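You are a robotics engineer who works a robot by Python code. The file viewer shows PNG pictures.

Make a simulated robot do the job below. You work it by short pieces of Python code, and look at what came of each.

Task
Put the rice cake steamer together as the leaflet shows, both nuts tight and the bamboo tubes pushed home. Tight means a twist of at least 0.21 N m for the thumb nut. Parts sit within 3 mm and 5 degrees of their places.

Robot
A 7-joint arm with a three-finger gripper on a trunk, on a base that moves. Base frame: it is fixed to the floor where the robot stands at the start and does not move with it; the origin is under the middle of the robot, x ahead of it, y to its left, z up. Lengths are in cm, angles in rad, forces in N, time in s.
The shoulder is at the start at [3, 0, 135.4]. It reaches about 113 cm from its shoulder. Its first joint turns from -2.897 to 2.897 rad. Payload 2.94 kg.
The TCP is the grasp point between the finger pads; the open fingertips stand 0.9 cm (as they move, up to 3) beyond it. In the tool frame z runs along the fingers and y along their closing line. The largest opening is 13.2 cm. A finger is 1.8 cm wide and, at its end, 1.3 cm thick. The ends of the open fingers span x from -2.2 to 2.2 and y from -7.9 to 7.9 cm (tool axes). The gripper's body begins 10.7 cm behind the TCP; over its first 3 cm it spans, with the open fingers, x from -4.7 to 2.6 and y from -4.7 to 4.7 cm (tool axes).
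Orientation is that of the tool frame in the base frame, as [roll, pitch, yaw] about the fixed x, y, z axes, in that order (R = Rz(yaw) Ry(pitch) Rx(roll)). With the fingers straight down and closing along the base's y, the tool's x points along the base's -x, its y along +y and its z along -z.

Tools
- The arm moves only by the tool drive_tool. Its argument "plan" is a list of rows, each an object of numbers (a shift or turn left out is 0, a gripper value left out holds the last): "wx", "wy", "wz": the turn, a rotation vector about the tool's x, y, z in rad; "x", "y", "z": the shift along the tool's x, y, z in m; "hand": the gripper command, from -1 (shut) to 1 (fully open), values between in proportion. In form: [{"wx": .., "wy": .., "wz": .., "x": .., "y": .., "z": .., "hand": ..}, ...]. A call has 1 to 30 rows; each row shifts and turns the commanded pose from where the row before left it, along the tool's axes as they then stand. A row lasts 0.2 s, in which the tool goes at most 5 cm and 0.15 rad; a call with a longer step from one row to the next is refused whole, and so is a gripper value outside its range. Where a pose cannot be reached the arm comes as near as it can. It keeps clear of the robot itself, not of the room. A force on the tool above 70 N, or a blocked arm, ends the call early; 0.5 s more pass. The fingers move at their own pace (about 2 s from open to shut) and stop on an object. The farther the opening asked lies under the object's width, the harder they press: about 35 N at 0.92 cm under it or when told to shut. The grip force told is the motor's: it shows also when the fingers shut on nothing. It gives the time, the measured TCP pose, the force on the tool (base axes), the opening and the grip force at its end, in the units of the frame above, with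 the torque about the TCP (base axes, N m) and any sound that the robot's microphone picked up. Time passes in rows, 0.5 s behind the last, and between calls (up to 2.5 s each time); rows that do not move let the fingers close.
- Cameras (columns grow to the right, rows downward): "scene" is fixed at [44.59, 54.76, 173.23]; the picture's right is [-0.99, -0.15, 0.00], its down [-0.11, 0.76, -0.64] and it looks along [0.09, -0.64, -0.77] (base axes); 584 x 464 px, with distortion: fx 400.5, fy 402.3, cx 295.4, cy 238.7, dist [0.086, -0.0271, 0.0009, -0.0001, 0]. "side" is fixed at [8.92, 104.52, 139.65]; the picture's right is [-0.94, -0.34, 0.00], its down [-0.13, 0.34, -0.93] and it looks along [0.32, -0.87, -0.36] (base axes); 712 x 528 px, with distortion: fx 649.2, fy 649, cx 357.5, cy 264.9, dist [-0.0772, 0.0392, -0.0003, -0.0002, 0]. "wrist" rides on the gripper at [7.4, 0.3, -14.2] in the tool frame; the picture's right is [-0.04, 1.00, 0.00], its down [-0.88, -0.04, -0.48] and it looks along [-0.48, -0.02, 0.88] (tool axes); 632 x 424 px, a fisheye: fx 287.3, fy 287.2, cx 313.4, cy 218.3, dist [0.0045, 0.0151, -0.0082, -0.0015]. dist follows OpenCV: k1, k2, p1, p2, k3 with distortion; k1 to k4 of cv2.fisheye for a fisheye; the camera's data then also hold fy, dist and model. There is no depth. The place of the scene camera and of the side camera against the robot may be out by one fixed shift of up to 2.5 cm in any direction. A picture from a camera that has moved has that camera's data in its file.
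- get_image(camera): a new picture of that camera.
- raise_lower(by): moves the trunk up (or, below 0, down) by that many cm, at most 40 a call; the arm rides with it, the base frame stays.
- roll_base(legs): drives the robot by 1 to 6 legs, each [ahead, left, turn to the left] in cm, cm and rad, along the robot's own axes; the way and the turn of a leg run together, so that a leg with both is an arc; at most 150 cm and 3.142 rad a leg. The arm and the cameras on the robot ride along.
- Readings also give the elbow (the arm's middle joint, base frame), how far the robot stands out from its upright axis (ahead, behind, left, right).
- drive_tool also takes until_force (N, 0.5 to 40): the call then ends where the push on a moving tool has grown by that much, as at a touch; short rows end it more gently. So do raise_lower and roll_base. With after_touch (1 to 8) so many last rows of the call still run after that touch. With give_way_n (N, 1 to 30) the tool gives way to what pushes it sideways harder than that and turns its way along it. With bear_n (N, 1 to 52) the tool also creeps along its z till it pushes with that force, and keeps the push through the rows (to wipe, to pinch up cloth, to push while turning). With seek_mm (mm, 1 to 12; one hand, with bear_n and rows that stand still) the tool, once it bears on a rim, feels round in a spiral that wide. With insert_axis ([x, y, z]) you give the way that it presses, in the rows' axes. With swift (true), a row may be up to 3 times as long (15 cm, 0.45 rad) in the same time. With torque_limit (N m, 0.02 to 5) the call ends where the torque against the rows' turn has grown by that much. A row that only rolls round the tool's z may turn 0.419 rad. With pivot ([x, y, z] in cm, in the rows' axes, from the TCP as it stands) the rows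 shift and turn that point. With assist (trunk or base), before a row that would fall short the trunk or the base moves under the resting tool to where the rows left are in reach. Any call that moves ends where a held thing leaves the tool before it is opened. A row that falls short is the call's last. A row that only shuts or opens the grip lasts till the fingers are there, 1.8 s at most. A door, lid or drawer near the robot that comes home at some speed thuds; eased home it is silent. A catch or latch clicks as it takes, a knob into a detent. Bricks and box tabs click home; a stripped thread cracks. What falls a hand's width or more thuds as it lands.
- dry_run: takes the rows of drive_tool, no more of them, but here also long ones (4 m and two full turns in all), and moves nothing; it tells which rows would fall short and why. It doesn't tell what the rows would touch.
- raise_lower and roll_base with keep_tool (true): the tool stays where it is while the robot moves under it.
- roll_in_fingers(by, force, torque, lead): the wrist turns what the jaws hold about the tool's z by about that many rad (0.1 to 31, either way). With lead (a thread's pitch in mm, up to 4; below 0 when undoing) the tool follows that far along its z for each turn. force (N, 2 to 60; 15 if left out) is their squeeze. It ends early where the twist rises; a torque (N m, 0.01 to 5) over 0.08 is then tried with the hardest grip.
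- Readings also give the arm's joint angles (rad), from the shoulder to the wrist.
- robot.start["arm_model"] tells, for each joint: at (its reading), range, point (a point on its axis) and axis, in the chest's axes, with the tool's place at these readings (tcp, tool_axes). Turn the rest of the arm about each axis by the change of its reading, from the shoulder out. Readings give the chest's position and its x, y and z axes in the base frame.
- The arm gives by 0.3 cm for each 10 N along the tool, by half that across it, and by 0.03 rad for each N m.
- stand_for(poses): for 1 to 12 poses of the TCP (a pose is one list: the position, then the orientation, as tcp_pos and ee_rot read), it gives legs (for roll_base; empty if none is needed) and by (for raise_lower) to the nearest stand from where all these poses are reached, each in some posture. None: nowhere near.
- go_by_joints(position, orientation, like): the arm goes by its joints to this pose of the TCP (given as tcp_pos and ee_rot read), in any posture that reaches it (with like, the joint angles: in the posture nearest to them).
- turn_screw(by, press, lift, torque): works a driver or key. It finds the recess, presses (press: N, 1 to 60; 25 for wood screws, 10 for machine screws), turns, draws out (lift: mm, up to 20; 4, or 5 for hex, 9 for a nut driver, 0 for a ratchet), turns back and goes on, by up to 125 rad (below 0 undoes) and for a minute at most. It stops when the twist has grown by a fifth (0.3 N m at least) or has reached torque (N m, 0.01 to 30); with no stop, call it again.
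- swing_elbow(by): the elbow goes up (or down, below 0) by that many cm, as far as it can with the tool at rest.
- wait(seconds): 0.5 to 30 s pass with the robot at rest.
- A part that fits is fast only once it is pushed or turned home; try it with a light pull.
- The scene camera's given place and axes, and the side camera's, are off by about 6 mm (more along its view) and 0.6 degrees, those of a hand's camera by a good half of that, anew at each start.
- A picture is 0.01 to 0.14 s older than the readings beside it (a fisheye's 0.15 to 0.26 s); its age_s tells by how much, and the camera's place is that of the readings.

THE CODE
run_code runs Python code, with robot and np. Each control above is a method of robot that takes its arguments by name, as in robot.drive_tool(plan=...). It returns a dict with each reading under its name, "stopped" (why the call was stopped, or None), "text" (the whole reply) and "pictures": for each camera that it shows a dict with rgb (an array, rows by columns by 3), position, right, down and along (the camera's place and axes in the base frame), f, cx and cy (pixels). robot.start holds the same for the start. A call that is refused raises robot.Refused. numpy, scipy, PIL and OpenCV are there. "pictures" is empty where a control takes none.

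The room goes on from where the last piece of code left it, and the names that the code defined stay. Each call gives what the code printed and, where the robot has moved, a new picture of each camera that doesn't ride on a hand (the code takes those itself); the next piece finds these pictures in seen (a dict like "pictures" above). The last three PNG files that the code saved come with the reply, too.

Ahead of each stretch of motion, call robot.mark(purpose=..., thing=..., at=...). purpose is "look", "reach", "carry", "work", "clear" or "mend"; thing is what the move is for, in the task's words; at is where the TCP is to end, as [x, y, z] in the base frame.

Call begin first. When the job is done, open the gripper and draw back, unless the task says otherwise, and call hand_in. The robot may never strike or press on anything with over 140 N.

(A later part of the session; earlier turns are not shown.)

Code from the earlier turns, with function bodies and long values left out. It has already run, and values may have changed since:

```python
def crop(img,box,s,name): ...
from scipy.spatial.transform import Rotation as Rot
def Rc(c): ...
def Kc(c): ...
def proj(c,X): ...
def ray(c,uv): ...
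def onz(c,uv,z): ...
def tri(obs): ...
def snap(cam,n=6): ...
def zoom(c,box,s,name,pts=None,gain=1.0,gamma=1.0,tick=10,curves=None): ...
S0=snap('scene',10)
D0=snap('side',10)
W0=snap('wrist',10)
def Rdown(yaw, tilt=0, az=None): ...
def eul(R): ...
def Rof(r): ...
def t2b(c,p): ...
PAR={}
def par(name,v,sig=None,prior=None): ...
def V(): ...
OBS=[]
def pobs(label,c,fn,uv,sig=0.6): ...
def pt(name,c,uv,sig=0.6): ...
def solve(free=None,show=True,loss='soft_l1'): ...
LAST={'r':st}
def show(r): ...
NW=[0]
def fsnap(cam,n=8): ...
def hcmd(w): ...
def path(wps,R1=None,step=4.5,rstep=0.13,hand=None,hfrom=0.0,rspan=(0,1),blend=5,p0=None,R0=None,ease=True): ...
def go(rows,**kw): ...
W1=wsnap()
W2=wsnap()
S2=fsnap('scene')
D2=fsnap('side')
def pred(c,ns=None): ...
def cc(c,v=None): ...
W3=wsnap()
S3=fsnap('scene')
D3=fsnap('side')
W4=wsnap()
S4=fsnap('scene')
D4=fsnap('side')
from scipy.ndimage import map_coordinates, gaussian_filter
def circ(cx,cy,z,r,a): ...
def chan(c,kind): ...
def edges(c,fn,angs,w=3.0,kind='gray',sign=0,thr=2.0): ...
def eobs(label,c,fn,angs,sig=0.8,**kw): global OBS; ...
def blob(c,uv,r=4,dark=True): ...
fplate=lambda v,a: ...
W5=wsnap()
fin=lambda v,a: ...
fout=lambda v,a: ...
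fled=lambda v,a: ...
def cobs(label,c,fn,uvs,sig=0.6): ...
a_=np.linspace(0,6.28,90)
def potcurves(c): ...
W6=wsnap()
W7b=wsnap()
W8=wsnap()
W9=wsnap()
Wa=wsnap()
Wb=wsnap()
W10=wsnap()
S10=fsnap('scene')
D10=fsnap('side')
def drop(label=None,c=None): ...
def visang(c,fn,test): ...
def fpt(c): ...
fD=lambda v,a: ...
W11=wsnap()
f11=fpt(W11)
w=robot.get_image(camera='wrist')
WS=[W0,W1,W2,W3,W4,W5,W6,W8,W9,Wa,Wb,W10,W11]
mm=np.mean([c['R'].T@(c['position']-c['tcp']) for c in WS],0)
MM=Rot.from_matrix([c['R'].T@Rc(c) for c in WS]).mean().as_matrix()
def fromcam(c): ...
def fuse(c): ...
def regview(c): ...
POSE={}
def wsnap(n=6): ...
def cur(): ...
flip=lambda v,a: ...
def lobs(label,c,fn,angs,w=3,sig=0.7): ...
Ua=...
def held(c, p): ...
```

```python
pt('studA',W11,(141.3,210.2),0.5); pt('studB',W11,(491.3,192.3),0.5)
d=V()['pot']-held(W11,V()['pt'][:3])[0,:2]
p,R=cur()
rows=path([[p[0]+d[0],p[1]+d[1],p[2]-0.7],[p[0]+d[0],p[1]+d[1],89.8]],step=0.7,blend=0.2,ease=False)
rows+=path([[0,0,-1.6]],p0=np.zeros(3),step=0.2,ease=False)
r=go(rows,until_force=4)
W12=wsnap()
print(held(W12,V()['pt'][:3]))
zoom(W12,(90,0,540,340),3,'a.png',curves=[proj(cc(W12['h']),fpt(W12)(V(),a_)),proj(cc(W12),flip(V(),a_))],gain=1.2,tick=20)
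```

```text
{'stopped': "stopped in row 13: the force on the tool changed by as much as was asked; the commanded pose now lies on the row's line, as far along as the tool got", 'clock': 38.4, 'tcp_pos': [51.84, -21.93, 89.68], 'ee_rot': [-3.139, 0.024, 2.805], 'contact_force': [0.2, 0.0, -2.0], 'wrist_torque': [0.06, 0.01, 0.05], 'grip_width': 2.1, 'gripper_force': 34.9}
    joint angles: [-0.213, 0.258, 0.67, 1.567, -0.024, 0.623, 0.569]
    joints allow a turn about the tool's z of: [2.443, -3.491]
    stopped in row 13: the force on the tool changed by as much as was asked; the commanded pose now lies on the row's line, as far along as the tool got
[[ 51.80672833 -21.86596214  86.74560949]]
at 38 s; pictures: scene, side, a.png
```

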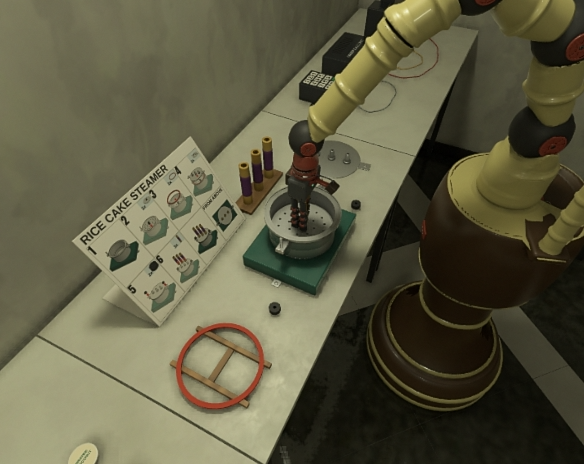

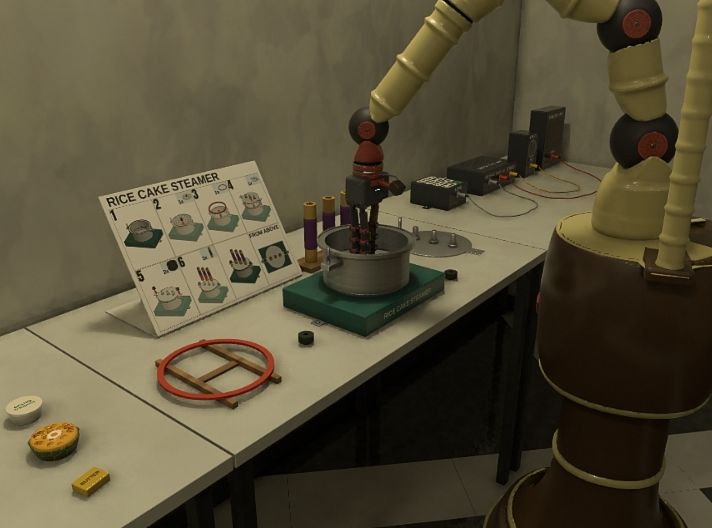

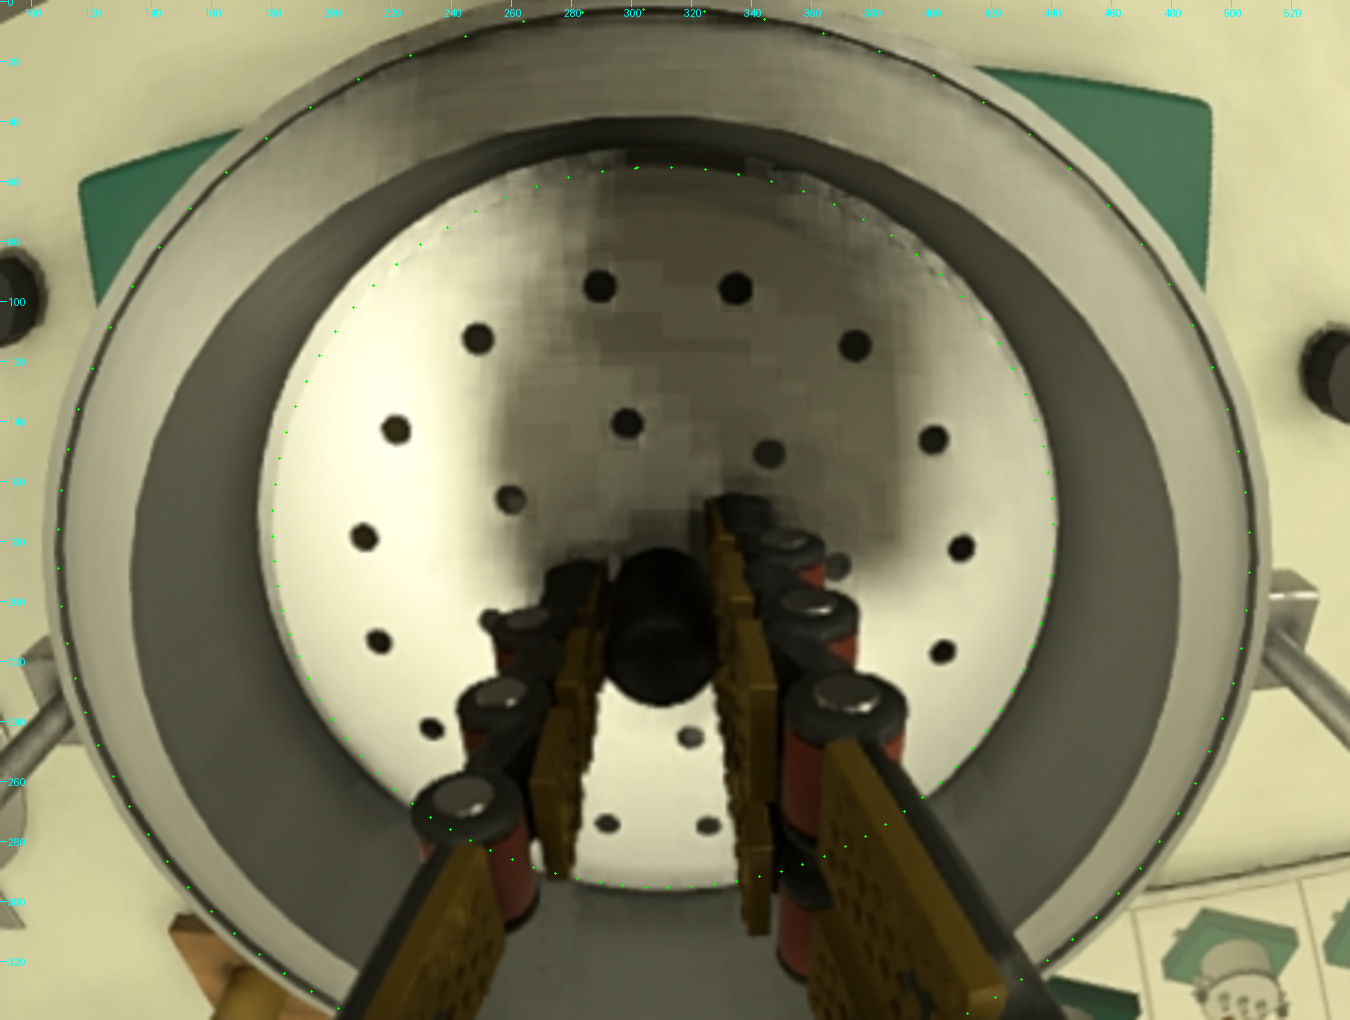

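```python
regview(W12)
lobs('lip',W12,flip,visang(W12,flip,lambda u,v:8<v<320),w=3.5)
eobs('fin',W12,fin,visang(W12,fin,lambda u,v:v<290 and not 220<u<400),w=4,sign=1,sig=0.8)
fwall=lambda v,a:circ(*v['pot'],v['ledge'][0],v['rim'][1],a)
eobs('fwall',W12,fwall,visang(W12,fwall,lambda u,v:(v<250 and u<240)or(300<u<330 and v>280)),w=4,sign=-1,sig=1.0)
eobs('fwall',W10,fwall,visang(W10,fwall,lambda u,v:u>445 or(v<40 and u>380)),w=4,sign=-1,sig=1.0)
solve(show=['pot','rim','ledge','lip','pt','studA','studB'])
h=held(W12,V()['pt'][:3])[0]; d=V()['pot']-h[:2]; print(h,d)
p,R=cur()
rows=path([[p[0]+d[0],p[1]+d[1],p[2]-0.1]],step=0.15,ease=False)+path([[0,0,-1.4]],p0=np.zeros(3),step=0.12,ease=False)
r=go(rows,until_force=4)
W13=wsnap()
print(held(W13,V()['pt'][:3]))
zoom(W13,(90,0,540,340),3,'a.png',curves=[proj(cc(W13['h']),fpt(W13)(V(),a_)),proj(cc(W13),flip(V(),a_))],gain=1.2,tick=20)
```

```text
studA      [ 47.68 -33.96  93.69] +- [0.07 0.21 0.23]
studB      [ 55.73 -10.1   93.76] +- [0.08 0.08 0.12]
pot        [ 51.71 -22.02] +- [0.05 0.04]
rim        [91.8   9.06 10.68 92.1 ] +- [0.1  0.02 0.08 0.17]
ledge      [86.3  7.9] +- [0.11 0.06]
pt         [ 0.04  0.03  2.96 -0.04 -0.  ] +- [0.05 0.04 0.11 0.01 0.01]
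lip        [91.97 10.45] +- [0.1  0.03]
cost 82.9 n 1195 bad [('fled', 'side', 1.71)]
[ 51.79188279 -21.89929217  86.73071262] [-0.08073959 -0.11905808]
{'stopped': "stopped in row 2: the force on the tool changed by as much as was asked; the commanded pose now lies on the row's line, as far along as the tool got", 'clock': 39.4, 'tcp_pos': [51.8, -21.94, 89.71], 'ee_rot': [-3.139, 0.024, 2.805], 'contact_force': [0.9, 0.5, -1.2], 'wrist_torque': [-0.02, 0.01, -0.04], 'grip_width': 2.1, 'gripper_force': 34.8}
    joint angles: [-0.213, 0.257, 0.67, 1.567, -0.024, 0.625, 0.569]
    joints allow a turn about the tool's z of: [2.443, -3.491]
    stopped in row 2: the force on the tool changed by as much as was asked; the commanded pose now lies on the row's line, as far along as the tool got
[[ 51.76072051 -21.85794158  86.75930235]]
at 39 s; pictures: scene, side, a.png
```

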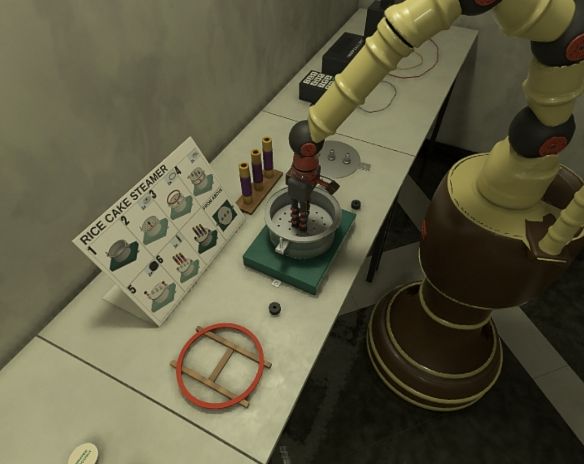

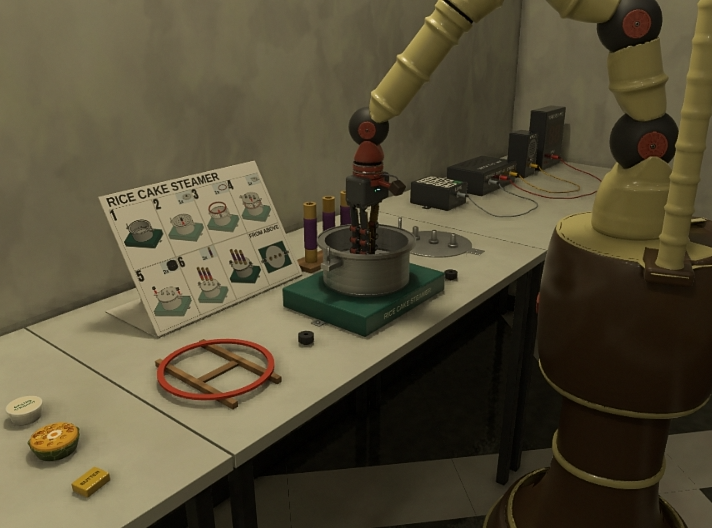

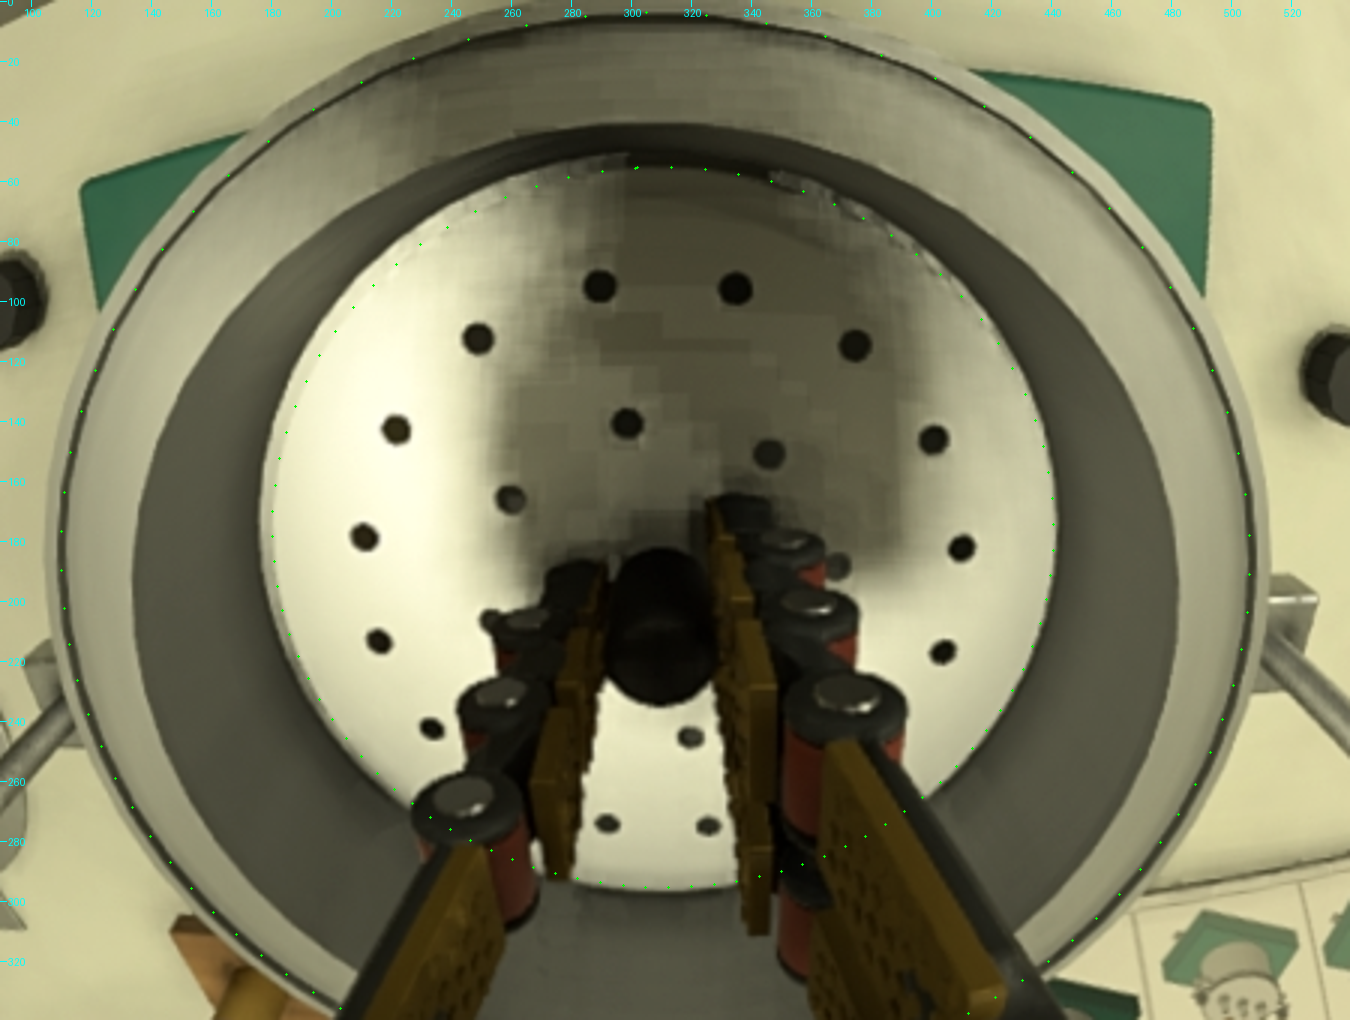

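```python
par('ring',[65.9,18.7]); par('ringd',[79.6,9.1,10.25,0.45],[5,5,5,.2])  # top z, r in, r out, thickness
rot_=lambda v,a:circ(*v['ring'],v['ringd'][0],v['ringd'][2],a)
rob_=lambda v,a:circ(*v['ring'],v['ringd'][0]-v['ringd'][3],v['ringd'][2],a)
rit_=lambda v,a:circ(*v['ring'],v['ringd'][0],v['ringd'][1],a)
rib_=lambda v,a:circ(*v['ring'],v['ringd'][0]-v['ringd'][3],v['ringd'][1],a)
def facing(c,ctr,near,lim=0.25,n=72,test=None,fn=None):
    a=np.linspace(0,2*np.pi,n,endpoint=False); v=V(); P=fn(v,a); d=cc(c)['position'][:2]-P[:,:2]; d/=np.linalg.norm(d,axis=1)[:,None]
    s=d[:,0]*np.cos(a)+d[:,1]*np.sin(a); ok=(s>lim) if near else (s<lim)
    if test: ok&=np.array([bool(test(*q)) for q in proj(cc(c),P)])
    return a[ok]
def ringobs(c,w,sig=1.0,test=None):
    U=[]
    U.append(eobs('rot',c,rot_,facing(c,0,False,0.1,fn=rot_,test=test),w=w,kind='red',sign=-1,thr=8,sig=sig))
    U.append(eobs('rit',c,rit_,facing(c,0,True,-0.1,fn=rit_,test=test),w=w,kind='red',sign=1,thr=8,sig=sig))
    return np.concatenate(U)
for it in range(2):
    cobs('rot',S0,rot_,[(225,322.3),(263.3,360),(175.5,370),(250,329.5),(195,335)])
    cobs('rot',D0,rot_,[(226,338.3),(273.7,362),(156.5,374),(255,342.6),(180,348.5)])
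    cobs('rit',S0,rit_,[(214,402.7),(258.3,358),(180.6,371)]); cobs('rit',D0,rit_,[(208,393.5),(163.7,371),(267.3,363)])
    cobs('rob',D0,rob_,[(205,399.7)]); cobs('rib',D0,rib_,[(226,343.2)])
    cobs('rob',W10,rob_,[(569.5,146),(573,110)]); cobs('rit',W10,rit_,[(575.3,148),(593,179.6),(605,83.3)]); cobs('rot',W10,rot_,[(592.5,185.5),(605,76.7),(620,163.5)])
    solve(free=['ring','ringd'])
def ringcurves(c): return [proj(cc(c),f(V(),a_)) for f in(rot_,rit_,rob_)]
zoom(S0,(160,310,280,420),9,'a.png',gain=1.2,curves=ringcurves(S0))
zoom(D0,(145,330,290,415),9,'b.png',gain=1.5,curves=ringcurves(D0))
zoom(W10,(555,60,632,200),8,'c.png',gain=1.3,curves=ringcurves(W10))
for a,b in [((246.3,405.2),(233.5,404.3)),((269.3,365.8),(277.3,378.7)),((169.7,363.3),(154.7,361.3))]: print(tri([(cc(S0),a),(cc(D0),b)]))
```

```text
ring       [65.88 18.08] +- [0.04 0.06]
ringd      [79.53  9.09 10.3   0.47] +- [0.07 0.04 0.05 0.1 ]
cost 72.3 n 1043 bad [('fled', 'side', 1.71), ('rob', 'W13', 1.04)]
ring       [65.88 18.09] +- [0.04 0.06]
ringd      [79.54  9.11 10.31  0.47] +- [0.07 0.04 0.05 0.1 ]
cost 72.2 n 1043 bad [('fled', 'side', 1.71), ('rob', 'W13', 1.03)]
(array([57.79171596, 26.32604205, 78.41672978]), [[0.2, -0.1], [-0.3, 0.1]])
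(array([54.34584863, 17.00094789, 78.67526037]), [[-0.1, 0.0], [0.1, -0.0]])
(array([77.94645162, 19.61030434, 78.77903523]), [[-0.3, 0.2], [0.4, -0.0]])
at 39 s; pictures: a.png, b.png, c.png
```

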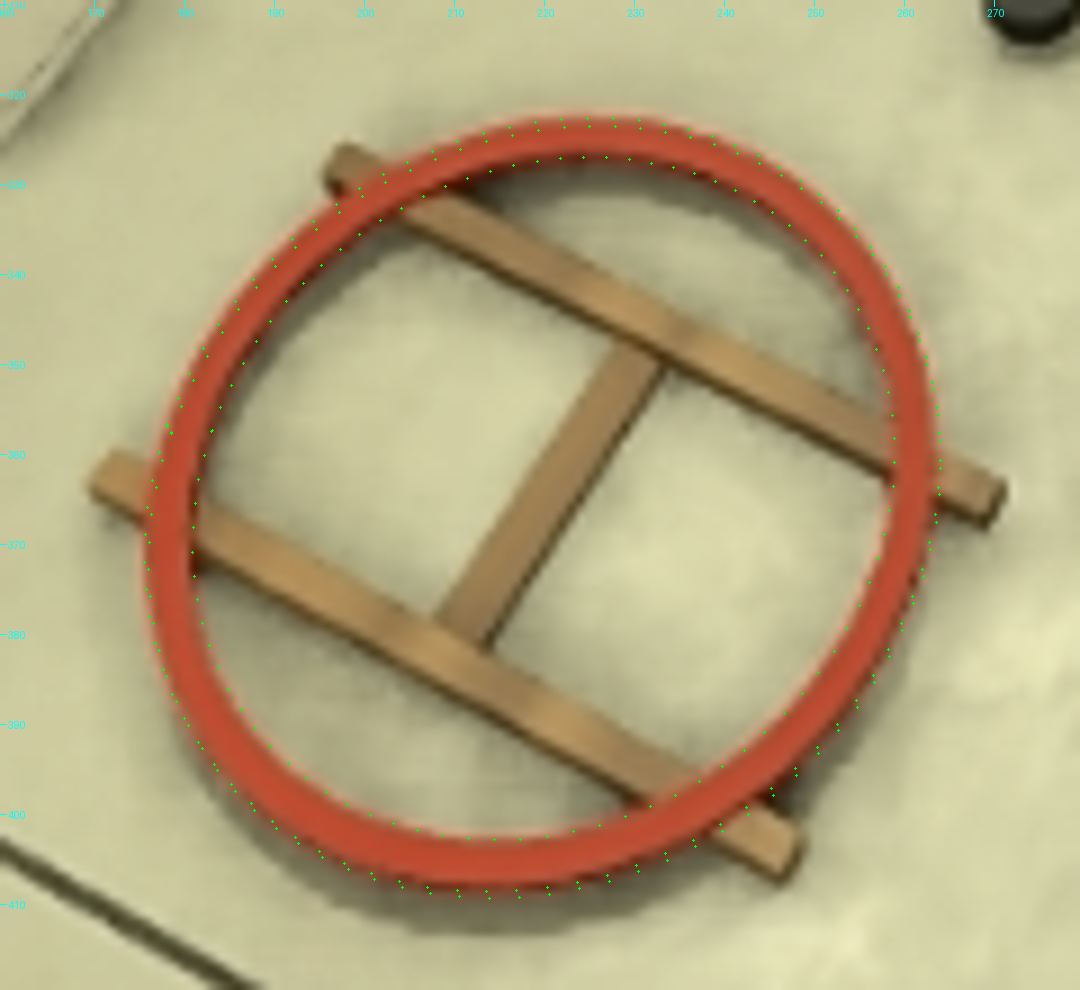

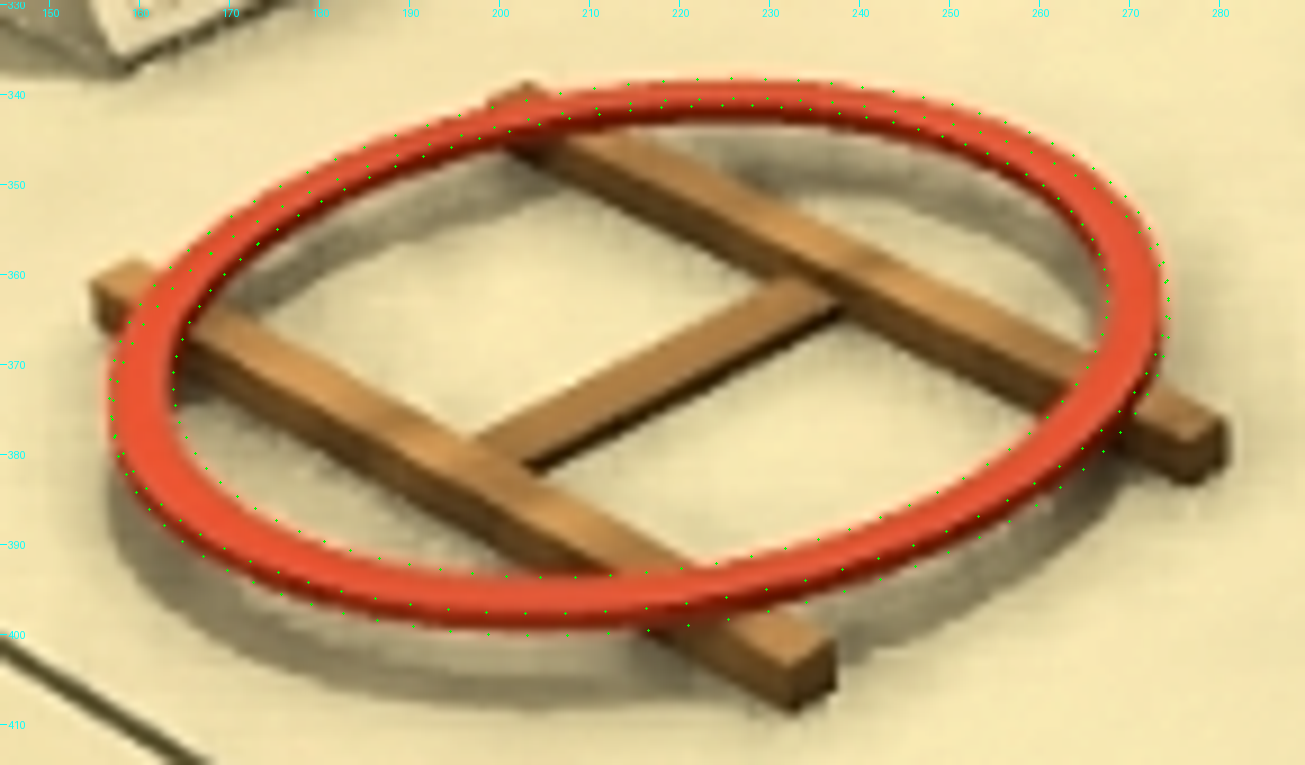

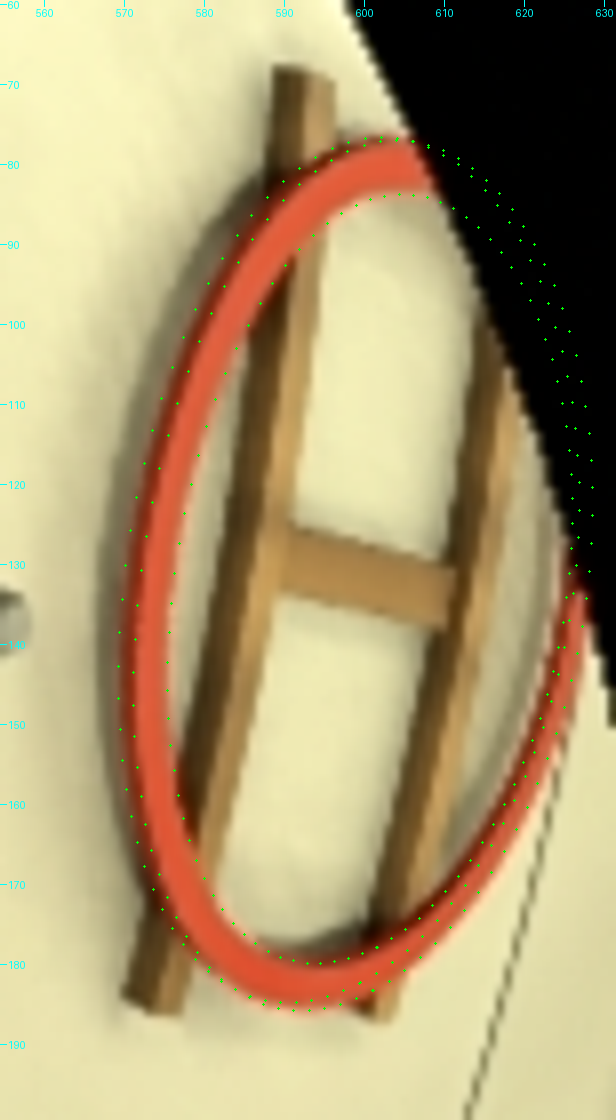

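```python
def onx(c,uv,x,ax=0):
    C=cc(c['h']); o=c['R'].T@(C['position']-c['tcp']); d=c['R'].T@ray(C,uv)[0]; return o+d*(x-o[ax])/d[ax]
W7b['tcp'],W7b['R']=fromcam(W7b); fuse(W7b)
for c,l,r_ in[(W0,(103.5,295.5),(532.5,253.5)),(W2,(178.5,268.5),(445,229.5)),(W4,(212.5,264),(409,228.3)),(W11,(243.5,266),(372.5,230.5)),(W7b,(270.5,269),(342,236.5))]:
    l=blob(c,l,11,dark=False); r_=blob(c,r_,13,dark=False)
    print(c['grip'],np.round(l,1),np.round(r_,1),np.round(onx(c,l,0.95),2),np.round(onx(c,r_,2.25),2))
print(V()['tip46'],V()['tip75'],V()['tip_open'])
zoom(W7b,(250,155,370,290),9,'a.png',gain=2.2,gamma=.7)
```

```text
Traceback (most recent call last):
  File "code31", line 7, in <module>
    print(c['grip'],np.round(l,1),np.round(r_,1),np.round(onx(c,l,0.95),2),np.round(onx(c,r_,2.25),2))
          ~^^^^^^^^
KeyError: 'grip'
at 39 s; pictures: none, as the robot has not moved
```

```python
W0['grip']=13.2
for c,l,r_ in[(W0,(103.5,295.5),(532.5,253.5)),(W2,(178.5,268.5),(445,229.5)),(W4,(212.5,264),(409,228.3)),(W11,(243.5,266),(372.5,230.5)),(W7b,(270.5,269),(342,236.5))]:
    l=blob(c,l,11,dark=False); r_=blob(c,r_,13,dark=False)
    print(c['grip'],np.round(l,1),np.round(r_,1),np.round(onx(c,l,0.95),2),np.round(onx(c,r_,2.25),2))
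print(V()['tip46'],V()['tip75'],V()['tip_open'])
zoom(W7b,(250,155,370,290),9,'a.png',gain=2.2,gamma=.7)
```

```text
13.2 [ 90.8 284.4] [554.6 264.3] [ 0.95 -9.21 -6.58] [ 2.25  8.46 -8.  ]
7.52 [171.9 254.6] [441.9 210.4] [ 0.95 -5.93 -4.3 ] [ 2.25  5.65 -3.75]
4.65 [204.7 252.9] [411.  217.7] [ 0.95 -4.36 -4.19] [ 2.25  4.1  -4.25]
2.1 [234.8 251.7] [387.2 216.2] [ 0.95 -3.   -4.14] [ 2.25  3.18 -4.04]
0.0 [261.8 256.9] [357.  227.9] [ 0.95 -1.79 -4.55] [ 2.25  1.88 -4.82]
[2.95434471] [2.65631583] [0.86893656]
at 39 s; pictures: a.png
```

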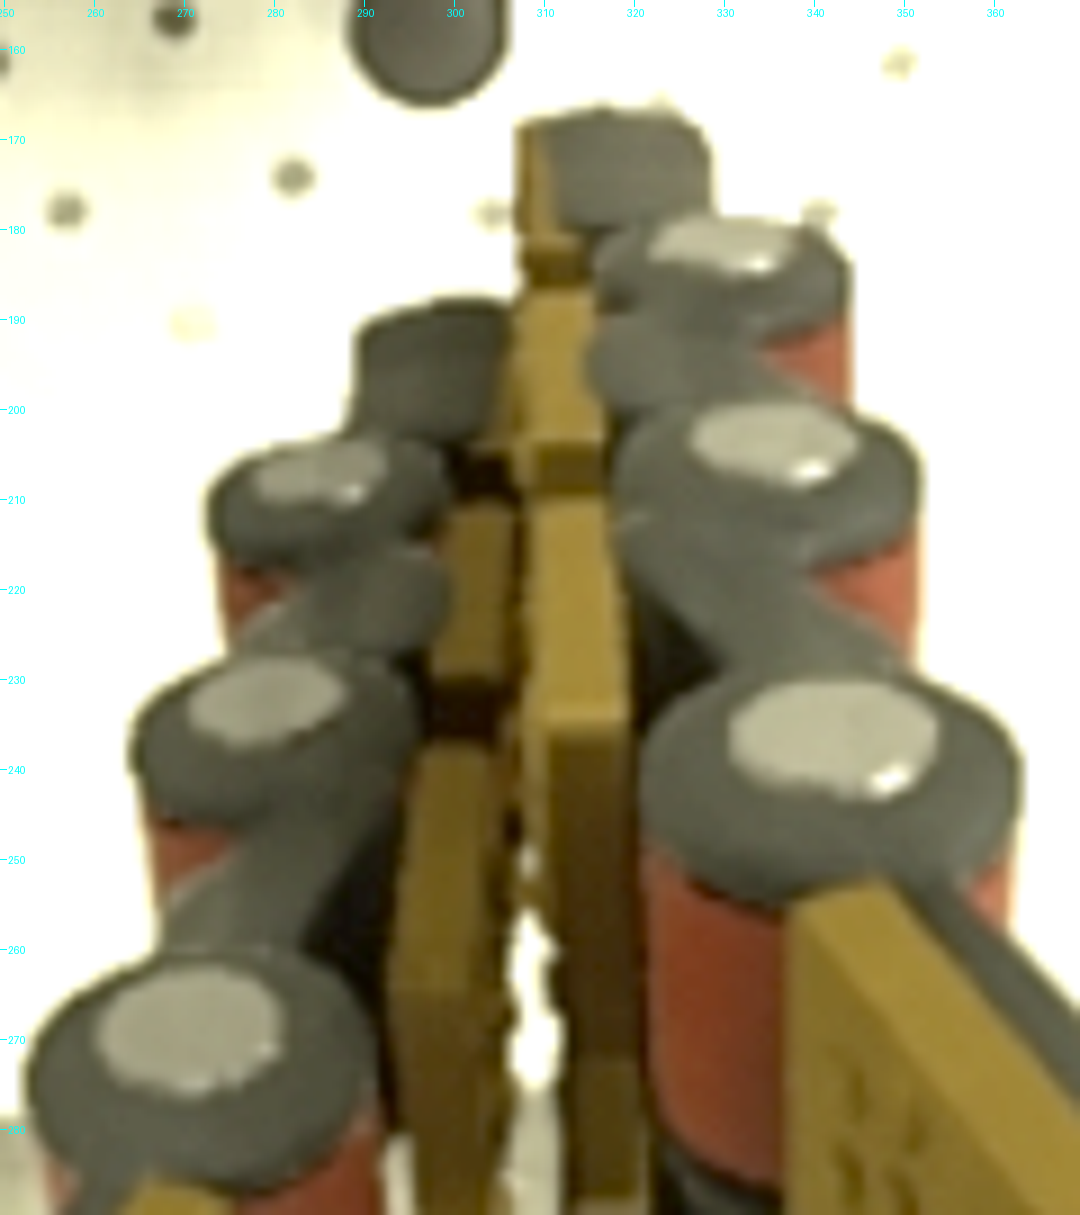

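```python
for c,l,r_ in[(W0,(103.5,295.5),(532.5,253.5)),(W2,(178.5,268.5),(445,229.5)),(W4,(212.5,264),(409,228.3)),(W11,(243.5,266),(372.5,230.5)),(W6,(243,266),(373.2,230.5)),(W7b,(270.5,269),(342,236.3))]:
    print(c['grip'],np.round(onx(c,l,1.0),2),np.round(onx(c,r_,2.3),2))
```

```text
13.2 [ 1.   -7.94 -7.21] [ 2.3   7.86 -7.31]
7.52 [ 1.   -5.13 -5.35] [ 2.3   5.1  -5.35]
4.65 [ 1.   -3.72 -5.05] [ 2.3   3.75 -5.12]
2.1 [ 1.   -2.4  -5.19] [ 2.3   2.39 -5.14]
2.1 [ 1.   -2.42 -5.19] [ 2.3   2.42 -5.14]
0.0 [ 1.   -1.33 -5.41] [ 2.3   1.29 -5.42]
at 39 s; pictures: none, as the robot has not moved
```

```python
robot.mark(purpose='clear',thing='steamer plate',at=[53,-17,100])
p,R=cur()
r=go([dict(hand=hcmd(3.6))]+path([[p[0],p[1],96],[53,-17,100]],Rdown(-0.36),step=3.5,blend=3))
W14=wsnap(); S14=fsnap('scene')
regview(W14)
lobs('lip',W14,flip,visang(W14,flip,lambda u,v:8<v<320 and not(v>160 and 210<u<400)),w=3.5)
par('plate2',[51.75,-21.9,86.5]); fp2=lambda v,a:circ(*v['plate2'],v['plate'][3],a)
zoom(W14,(0,0,632,424),2,'a.png',curves=[proj(cc(W14),fp2(V(),a_)),proj(cc(W14),flip(V(),a_))]+ringcurves(W14),gain=1.2,tick=50,pts=pred(W14))
zoom(S14,(255,170,350,265),9,'b.png',gain=1.3)
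```

```text
{'stopped': None, 'clock': 41.7, 'tcp_pos': [52.83, -17.04, 99.95], 'ee_rot': [-3.135, 0.007, 2.789], 'contact_force': [0.1, 0.2, 0.5], 'wrist_torque': [-0.03, 0.03, 0.0], 'grip_width': 3.63, 'gripper_force': 0.0}
    joint angles: [-0.288, 0.201, 0.557, 1.522, -0.01, 0.855, 0.648]
    joints allow a turn about the tool's z of: [2.269, -3.491]
at 42 s; pictures: scene, side, a.png, b.png
```

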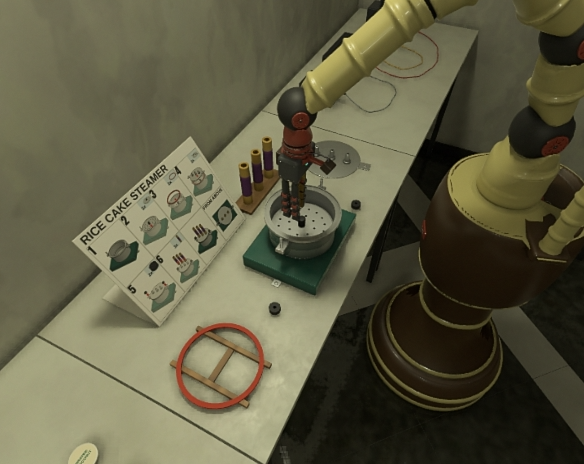

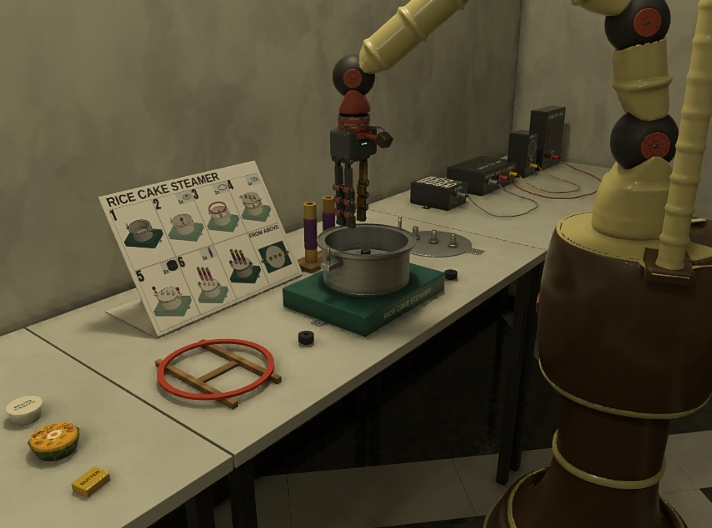

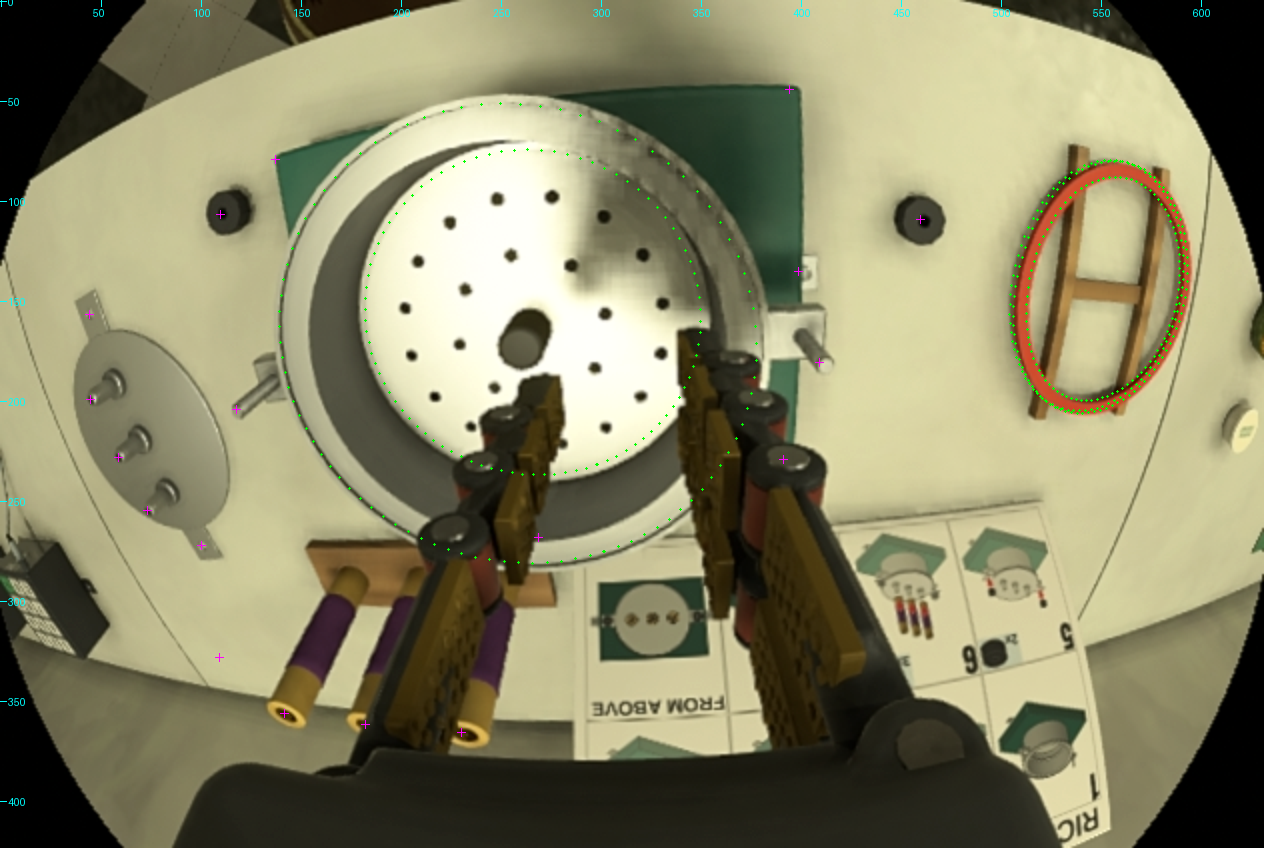

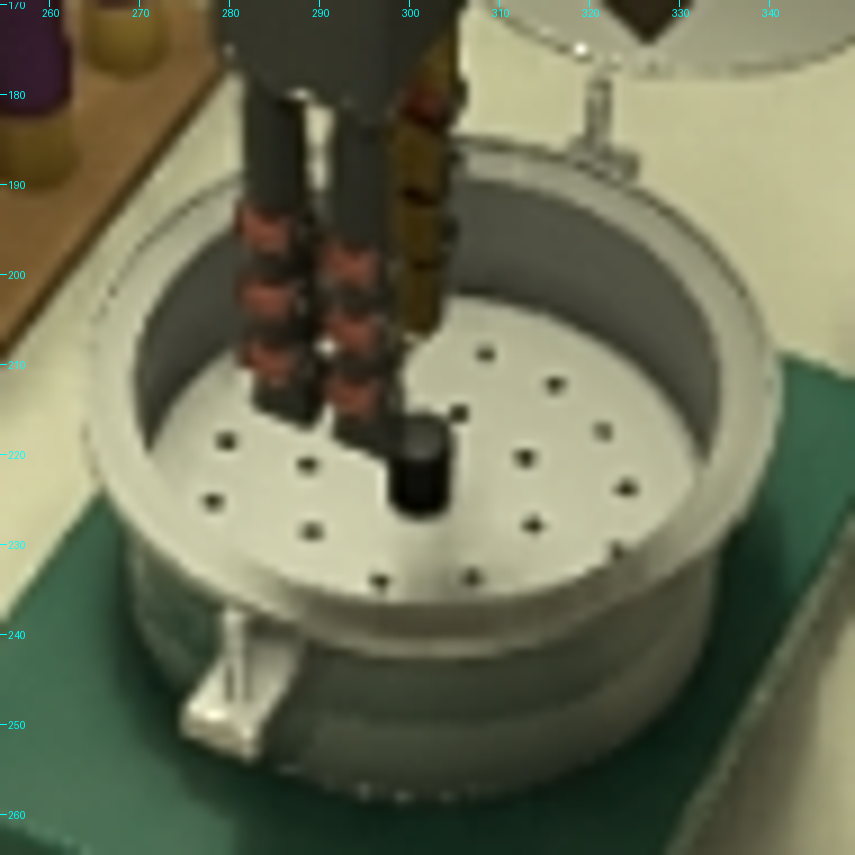

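```python
ho=[(248,99),(275.5,98),(301,108),(321,127),(330.5,151),(330,176),(320,198),(302.5,213),(235,213),(217,198),(205.5,177.5),(202,153.5),(208.5,130.5),(224,111)]
HO=np.array([blob(W14,u,4.2) for u in ho])
def fitcirc(P):
    A=np.c_[2*P[:,:2],np.ones(len(P))]; s=np.linalg.lstsq(A,(P[:,:2]**2).sum(1),rcond=None)[0]; r=np.sqrt(s[2]+s[0]**2+s[1]**2); return s[:2],r,np.std(np.linalg.norm(P[:,:2]-s[:2],axis=1))
print('orig',fitcirc(np.array([V()[f'h{i}'] for i in(0,1,2,3,6,7,8)])))
eobs('fin',W14,fin,visang(W14,fin,lambda u,v:u<200 or(285<u<330 and v>230)),w=4,sign=1,sig=0.8)
ringobs(W14,2.5)
solve(show=['pot','ring','ringd'])
for z in(86.3,86.5,86.7): print(z,fitcirc(onz(cc(W14),HO,z)))
zoom(W14,(380,90,490,200),9,'a.png',pts=pred(W14),gain=1.2)
zoom(W14,(25,80,155,290),6,'b.png',pts=pred(W14),gain=1.2)
zoom(W14,(495,65,610,215),8,'c.png',curves=ringcurves(W14),gain=1.2)
```

```text
orig (array([ 70.57691877, -74.80083043]), np.float64(6.6122414373690175), np.float64(0.008532552081132046))
pot        [ 51.75 -22.  ] +- [0.05 0.04]
ring       [65.94 18.14] +- [0.09 0.1 ]
ringd      [79.56  9.14 10.3   0.52] +- [0.14 0.04 0.04 0.09]
cost 101.6 n 1383 bad [('fled', 'side', 1.71), ('rob', 'W13', 1.01)]
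86.3 (array([ 51.91967295, -21.84597107]), np.float64(6.66214001008896), np.float64(0.008111982200376766))
86.5 (array([ 51.87555022, -21.78772121]), np.float64(6.61313601743301), np.float64(0.00805231375816941))
86.7 (array([ 51.83142749, -21.72947136]), np.float64(6.564132024777271), np.float64(0.007992645315961588))
at 42 s; pictures: a.png, b.png, c.png
```

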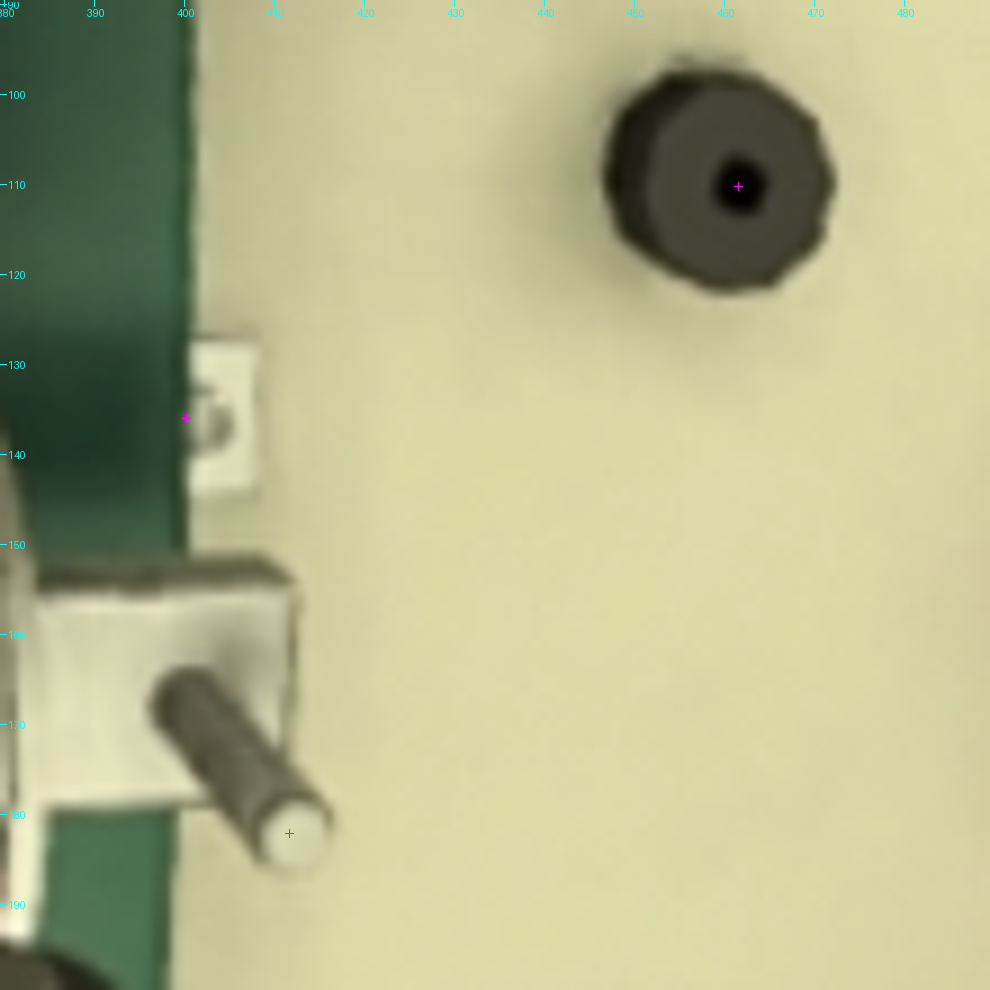

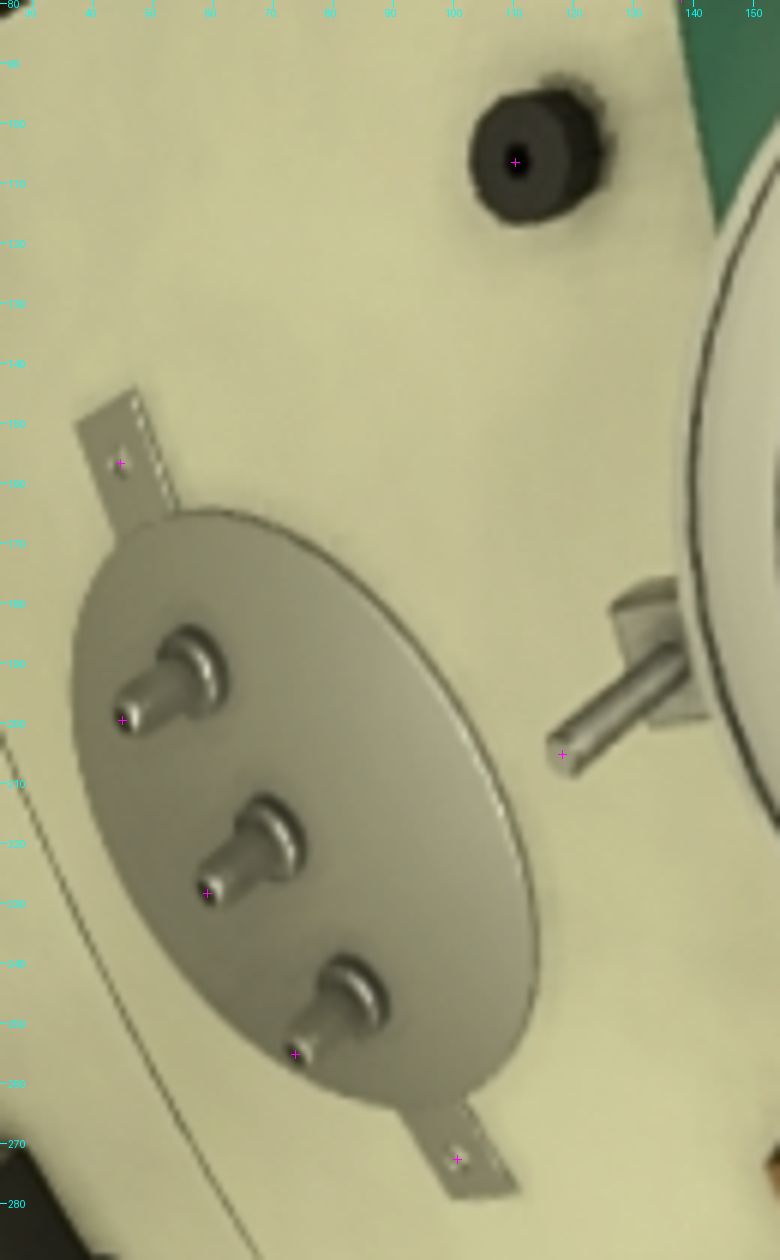

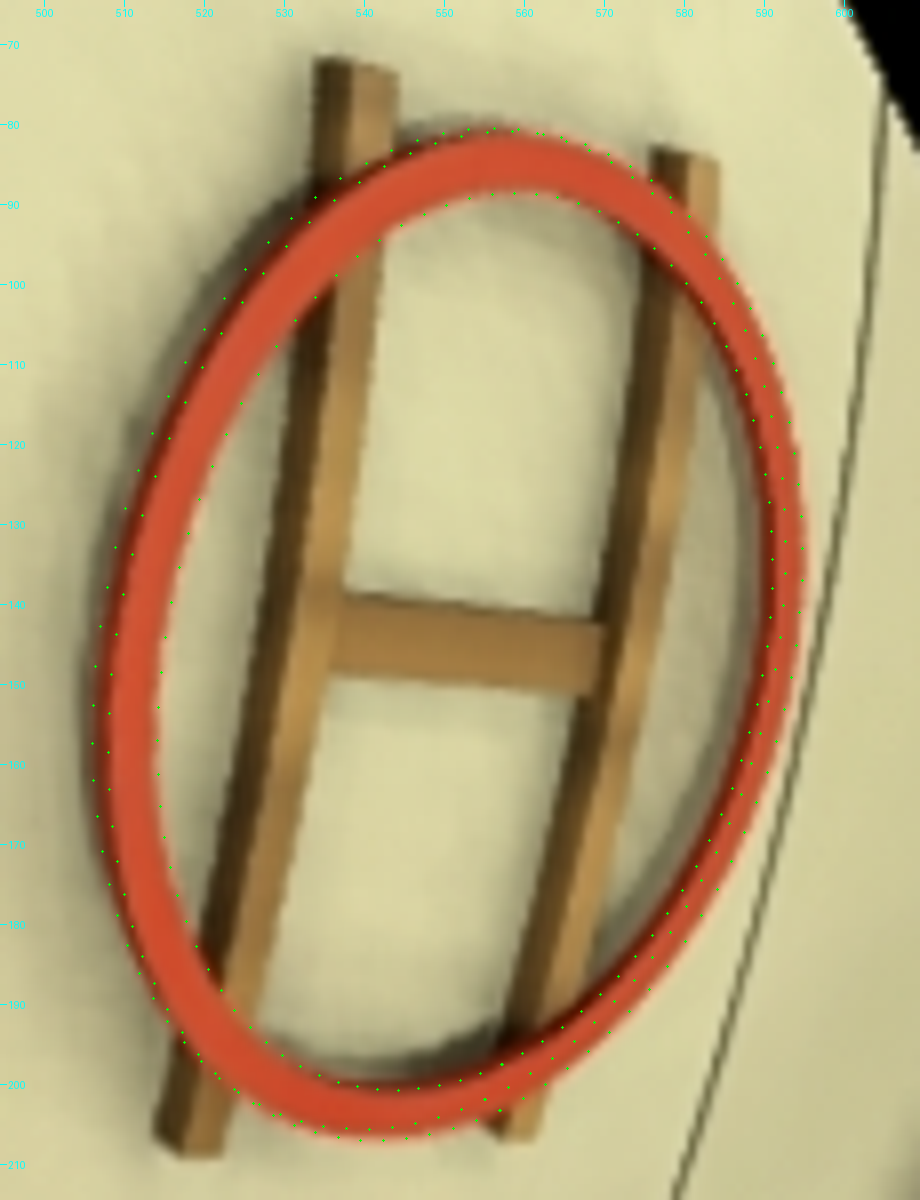

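```python
for k,uv in dict(nutB=(461.7,110.2),studB=(412.2,182.5),nutA=(110.6,106.2),ear1=(45,156.6),noz1=(45,199.3),noz2=(59.3,228.2),noz3=(73.7,255.2),ear2=(100.8,272.6),studA=(118.2,205.4)).items(): pt(k,W14,uv,0.5)
drop('fled',D0)
par('hr',6.61,0.2)
fh2=lambda v,a:circ(*v['plate2'],v['hr'][0],a)
cobs('h2',W14,fh2,HO,0.3)
OBS.append(('hr',None,lambda C,v:np.array([np.linalg.norm(v[f'h{i}']-v['plate'][:2])-v['hr'][0] for i in(0,1,2,3,6,7,8)]),0.03))
hs=np.array([blob(S14,u,2.0) for u in[(308.4,208.8),(316.1,212.2),(321.4,217.3),(324,223.6),(306.9,233.6),(296.6,234),(278.2,225),(279.6,218.4)]])
cobs('h2',S14,fh2,hs,0.3)
Uw=eobs('fwall',W14,fwall,visang(W14,fwall,lambda u,v:(u<235 and v<225)or(285<u<335 and v>200)),w=2.5,sign=-1,sig=0.8)
solve(show=['pot','plate2','hr','plate','ledge','rim','lip','studA','studB'])
v=V(); print(v['plate2'][:2]-v['pot'],np.linalg.norm(v['plate2'][:2]-v['pot']),(v['studA']+v['studB'])/2)
zoom(W14,(170,60,370,250),7,'a.png',curves=[proj(cc(W14),fp2(V(),a_))],gain=0.95,gamma=1.5)
```

```text
studA      [ 47.73 -34.01  93.64] +- [0.06 0.19 0.21]
studB      [ 55.8  -10.05  93.73] +- [0.07 0.06 0.12]
plate      [ 70.49 -74.74  78.17   8.65] +- [0.07 0.06 0.12 0.03]
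pot        [ 51.76 -22.01] +- [0.05 0.04]
rim        [91.78  9.08 10.7  92.05] +- [0.09 0.02 0.08 0.16]
ledge      [86.29  7.91] +- [0.1  0.05]
lip        [91.96 10.47] +- [0.1  0.03]
plate2     [ 51.8  -21.68  86.92] +- [0.05 0.06 0.16]
hr         [6.51] +- [0.03]
cost 191.5 n 1464 bad [('rob', 'W13', 0.96), ('h2', 'scene', 3.38)]
[0.04198506 0.3254477 ] 0.3281447098203108 [ 51.76632453 -22.02930528  93.6812127 ]
at 42 s; pictures: a.png
```

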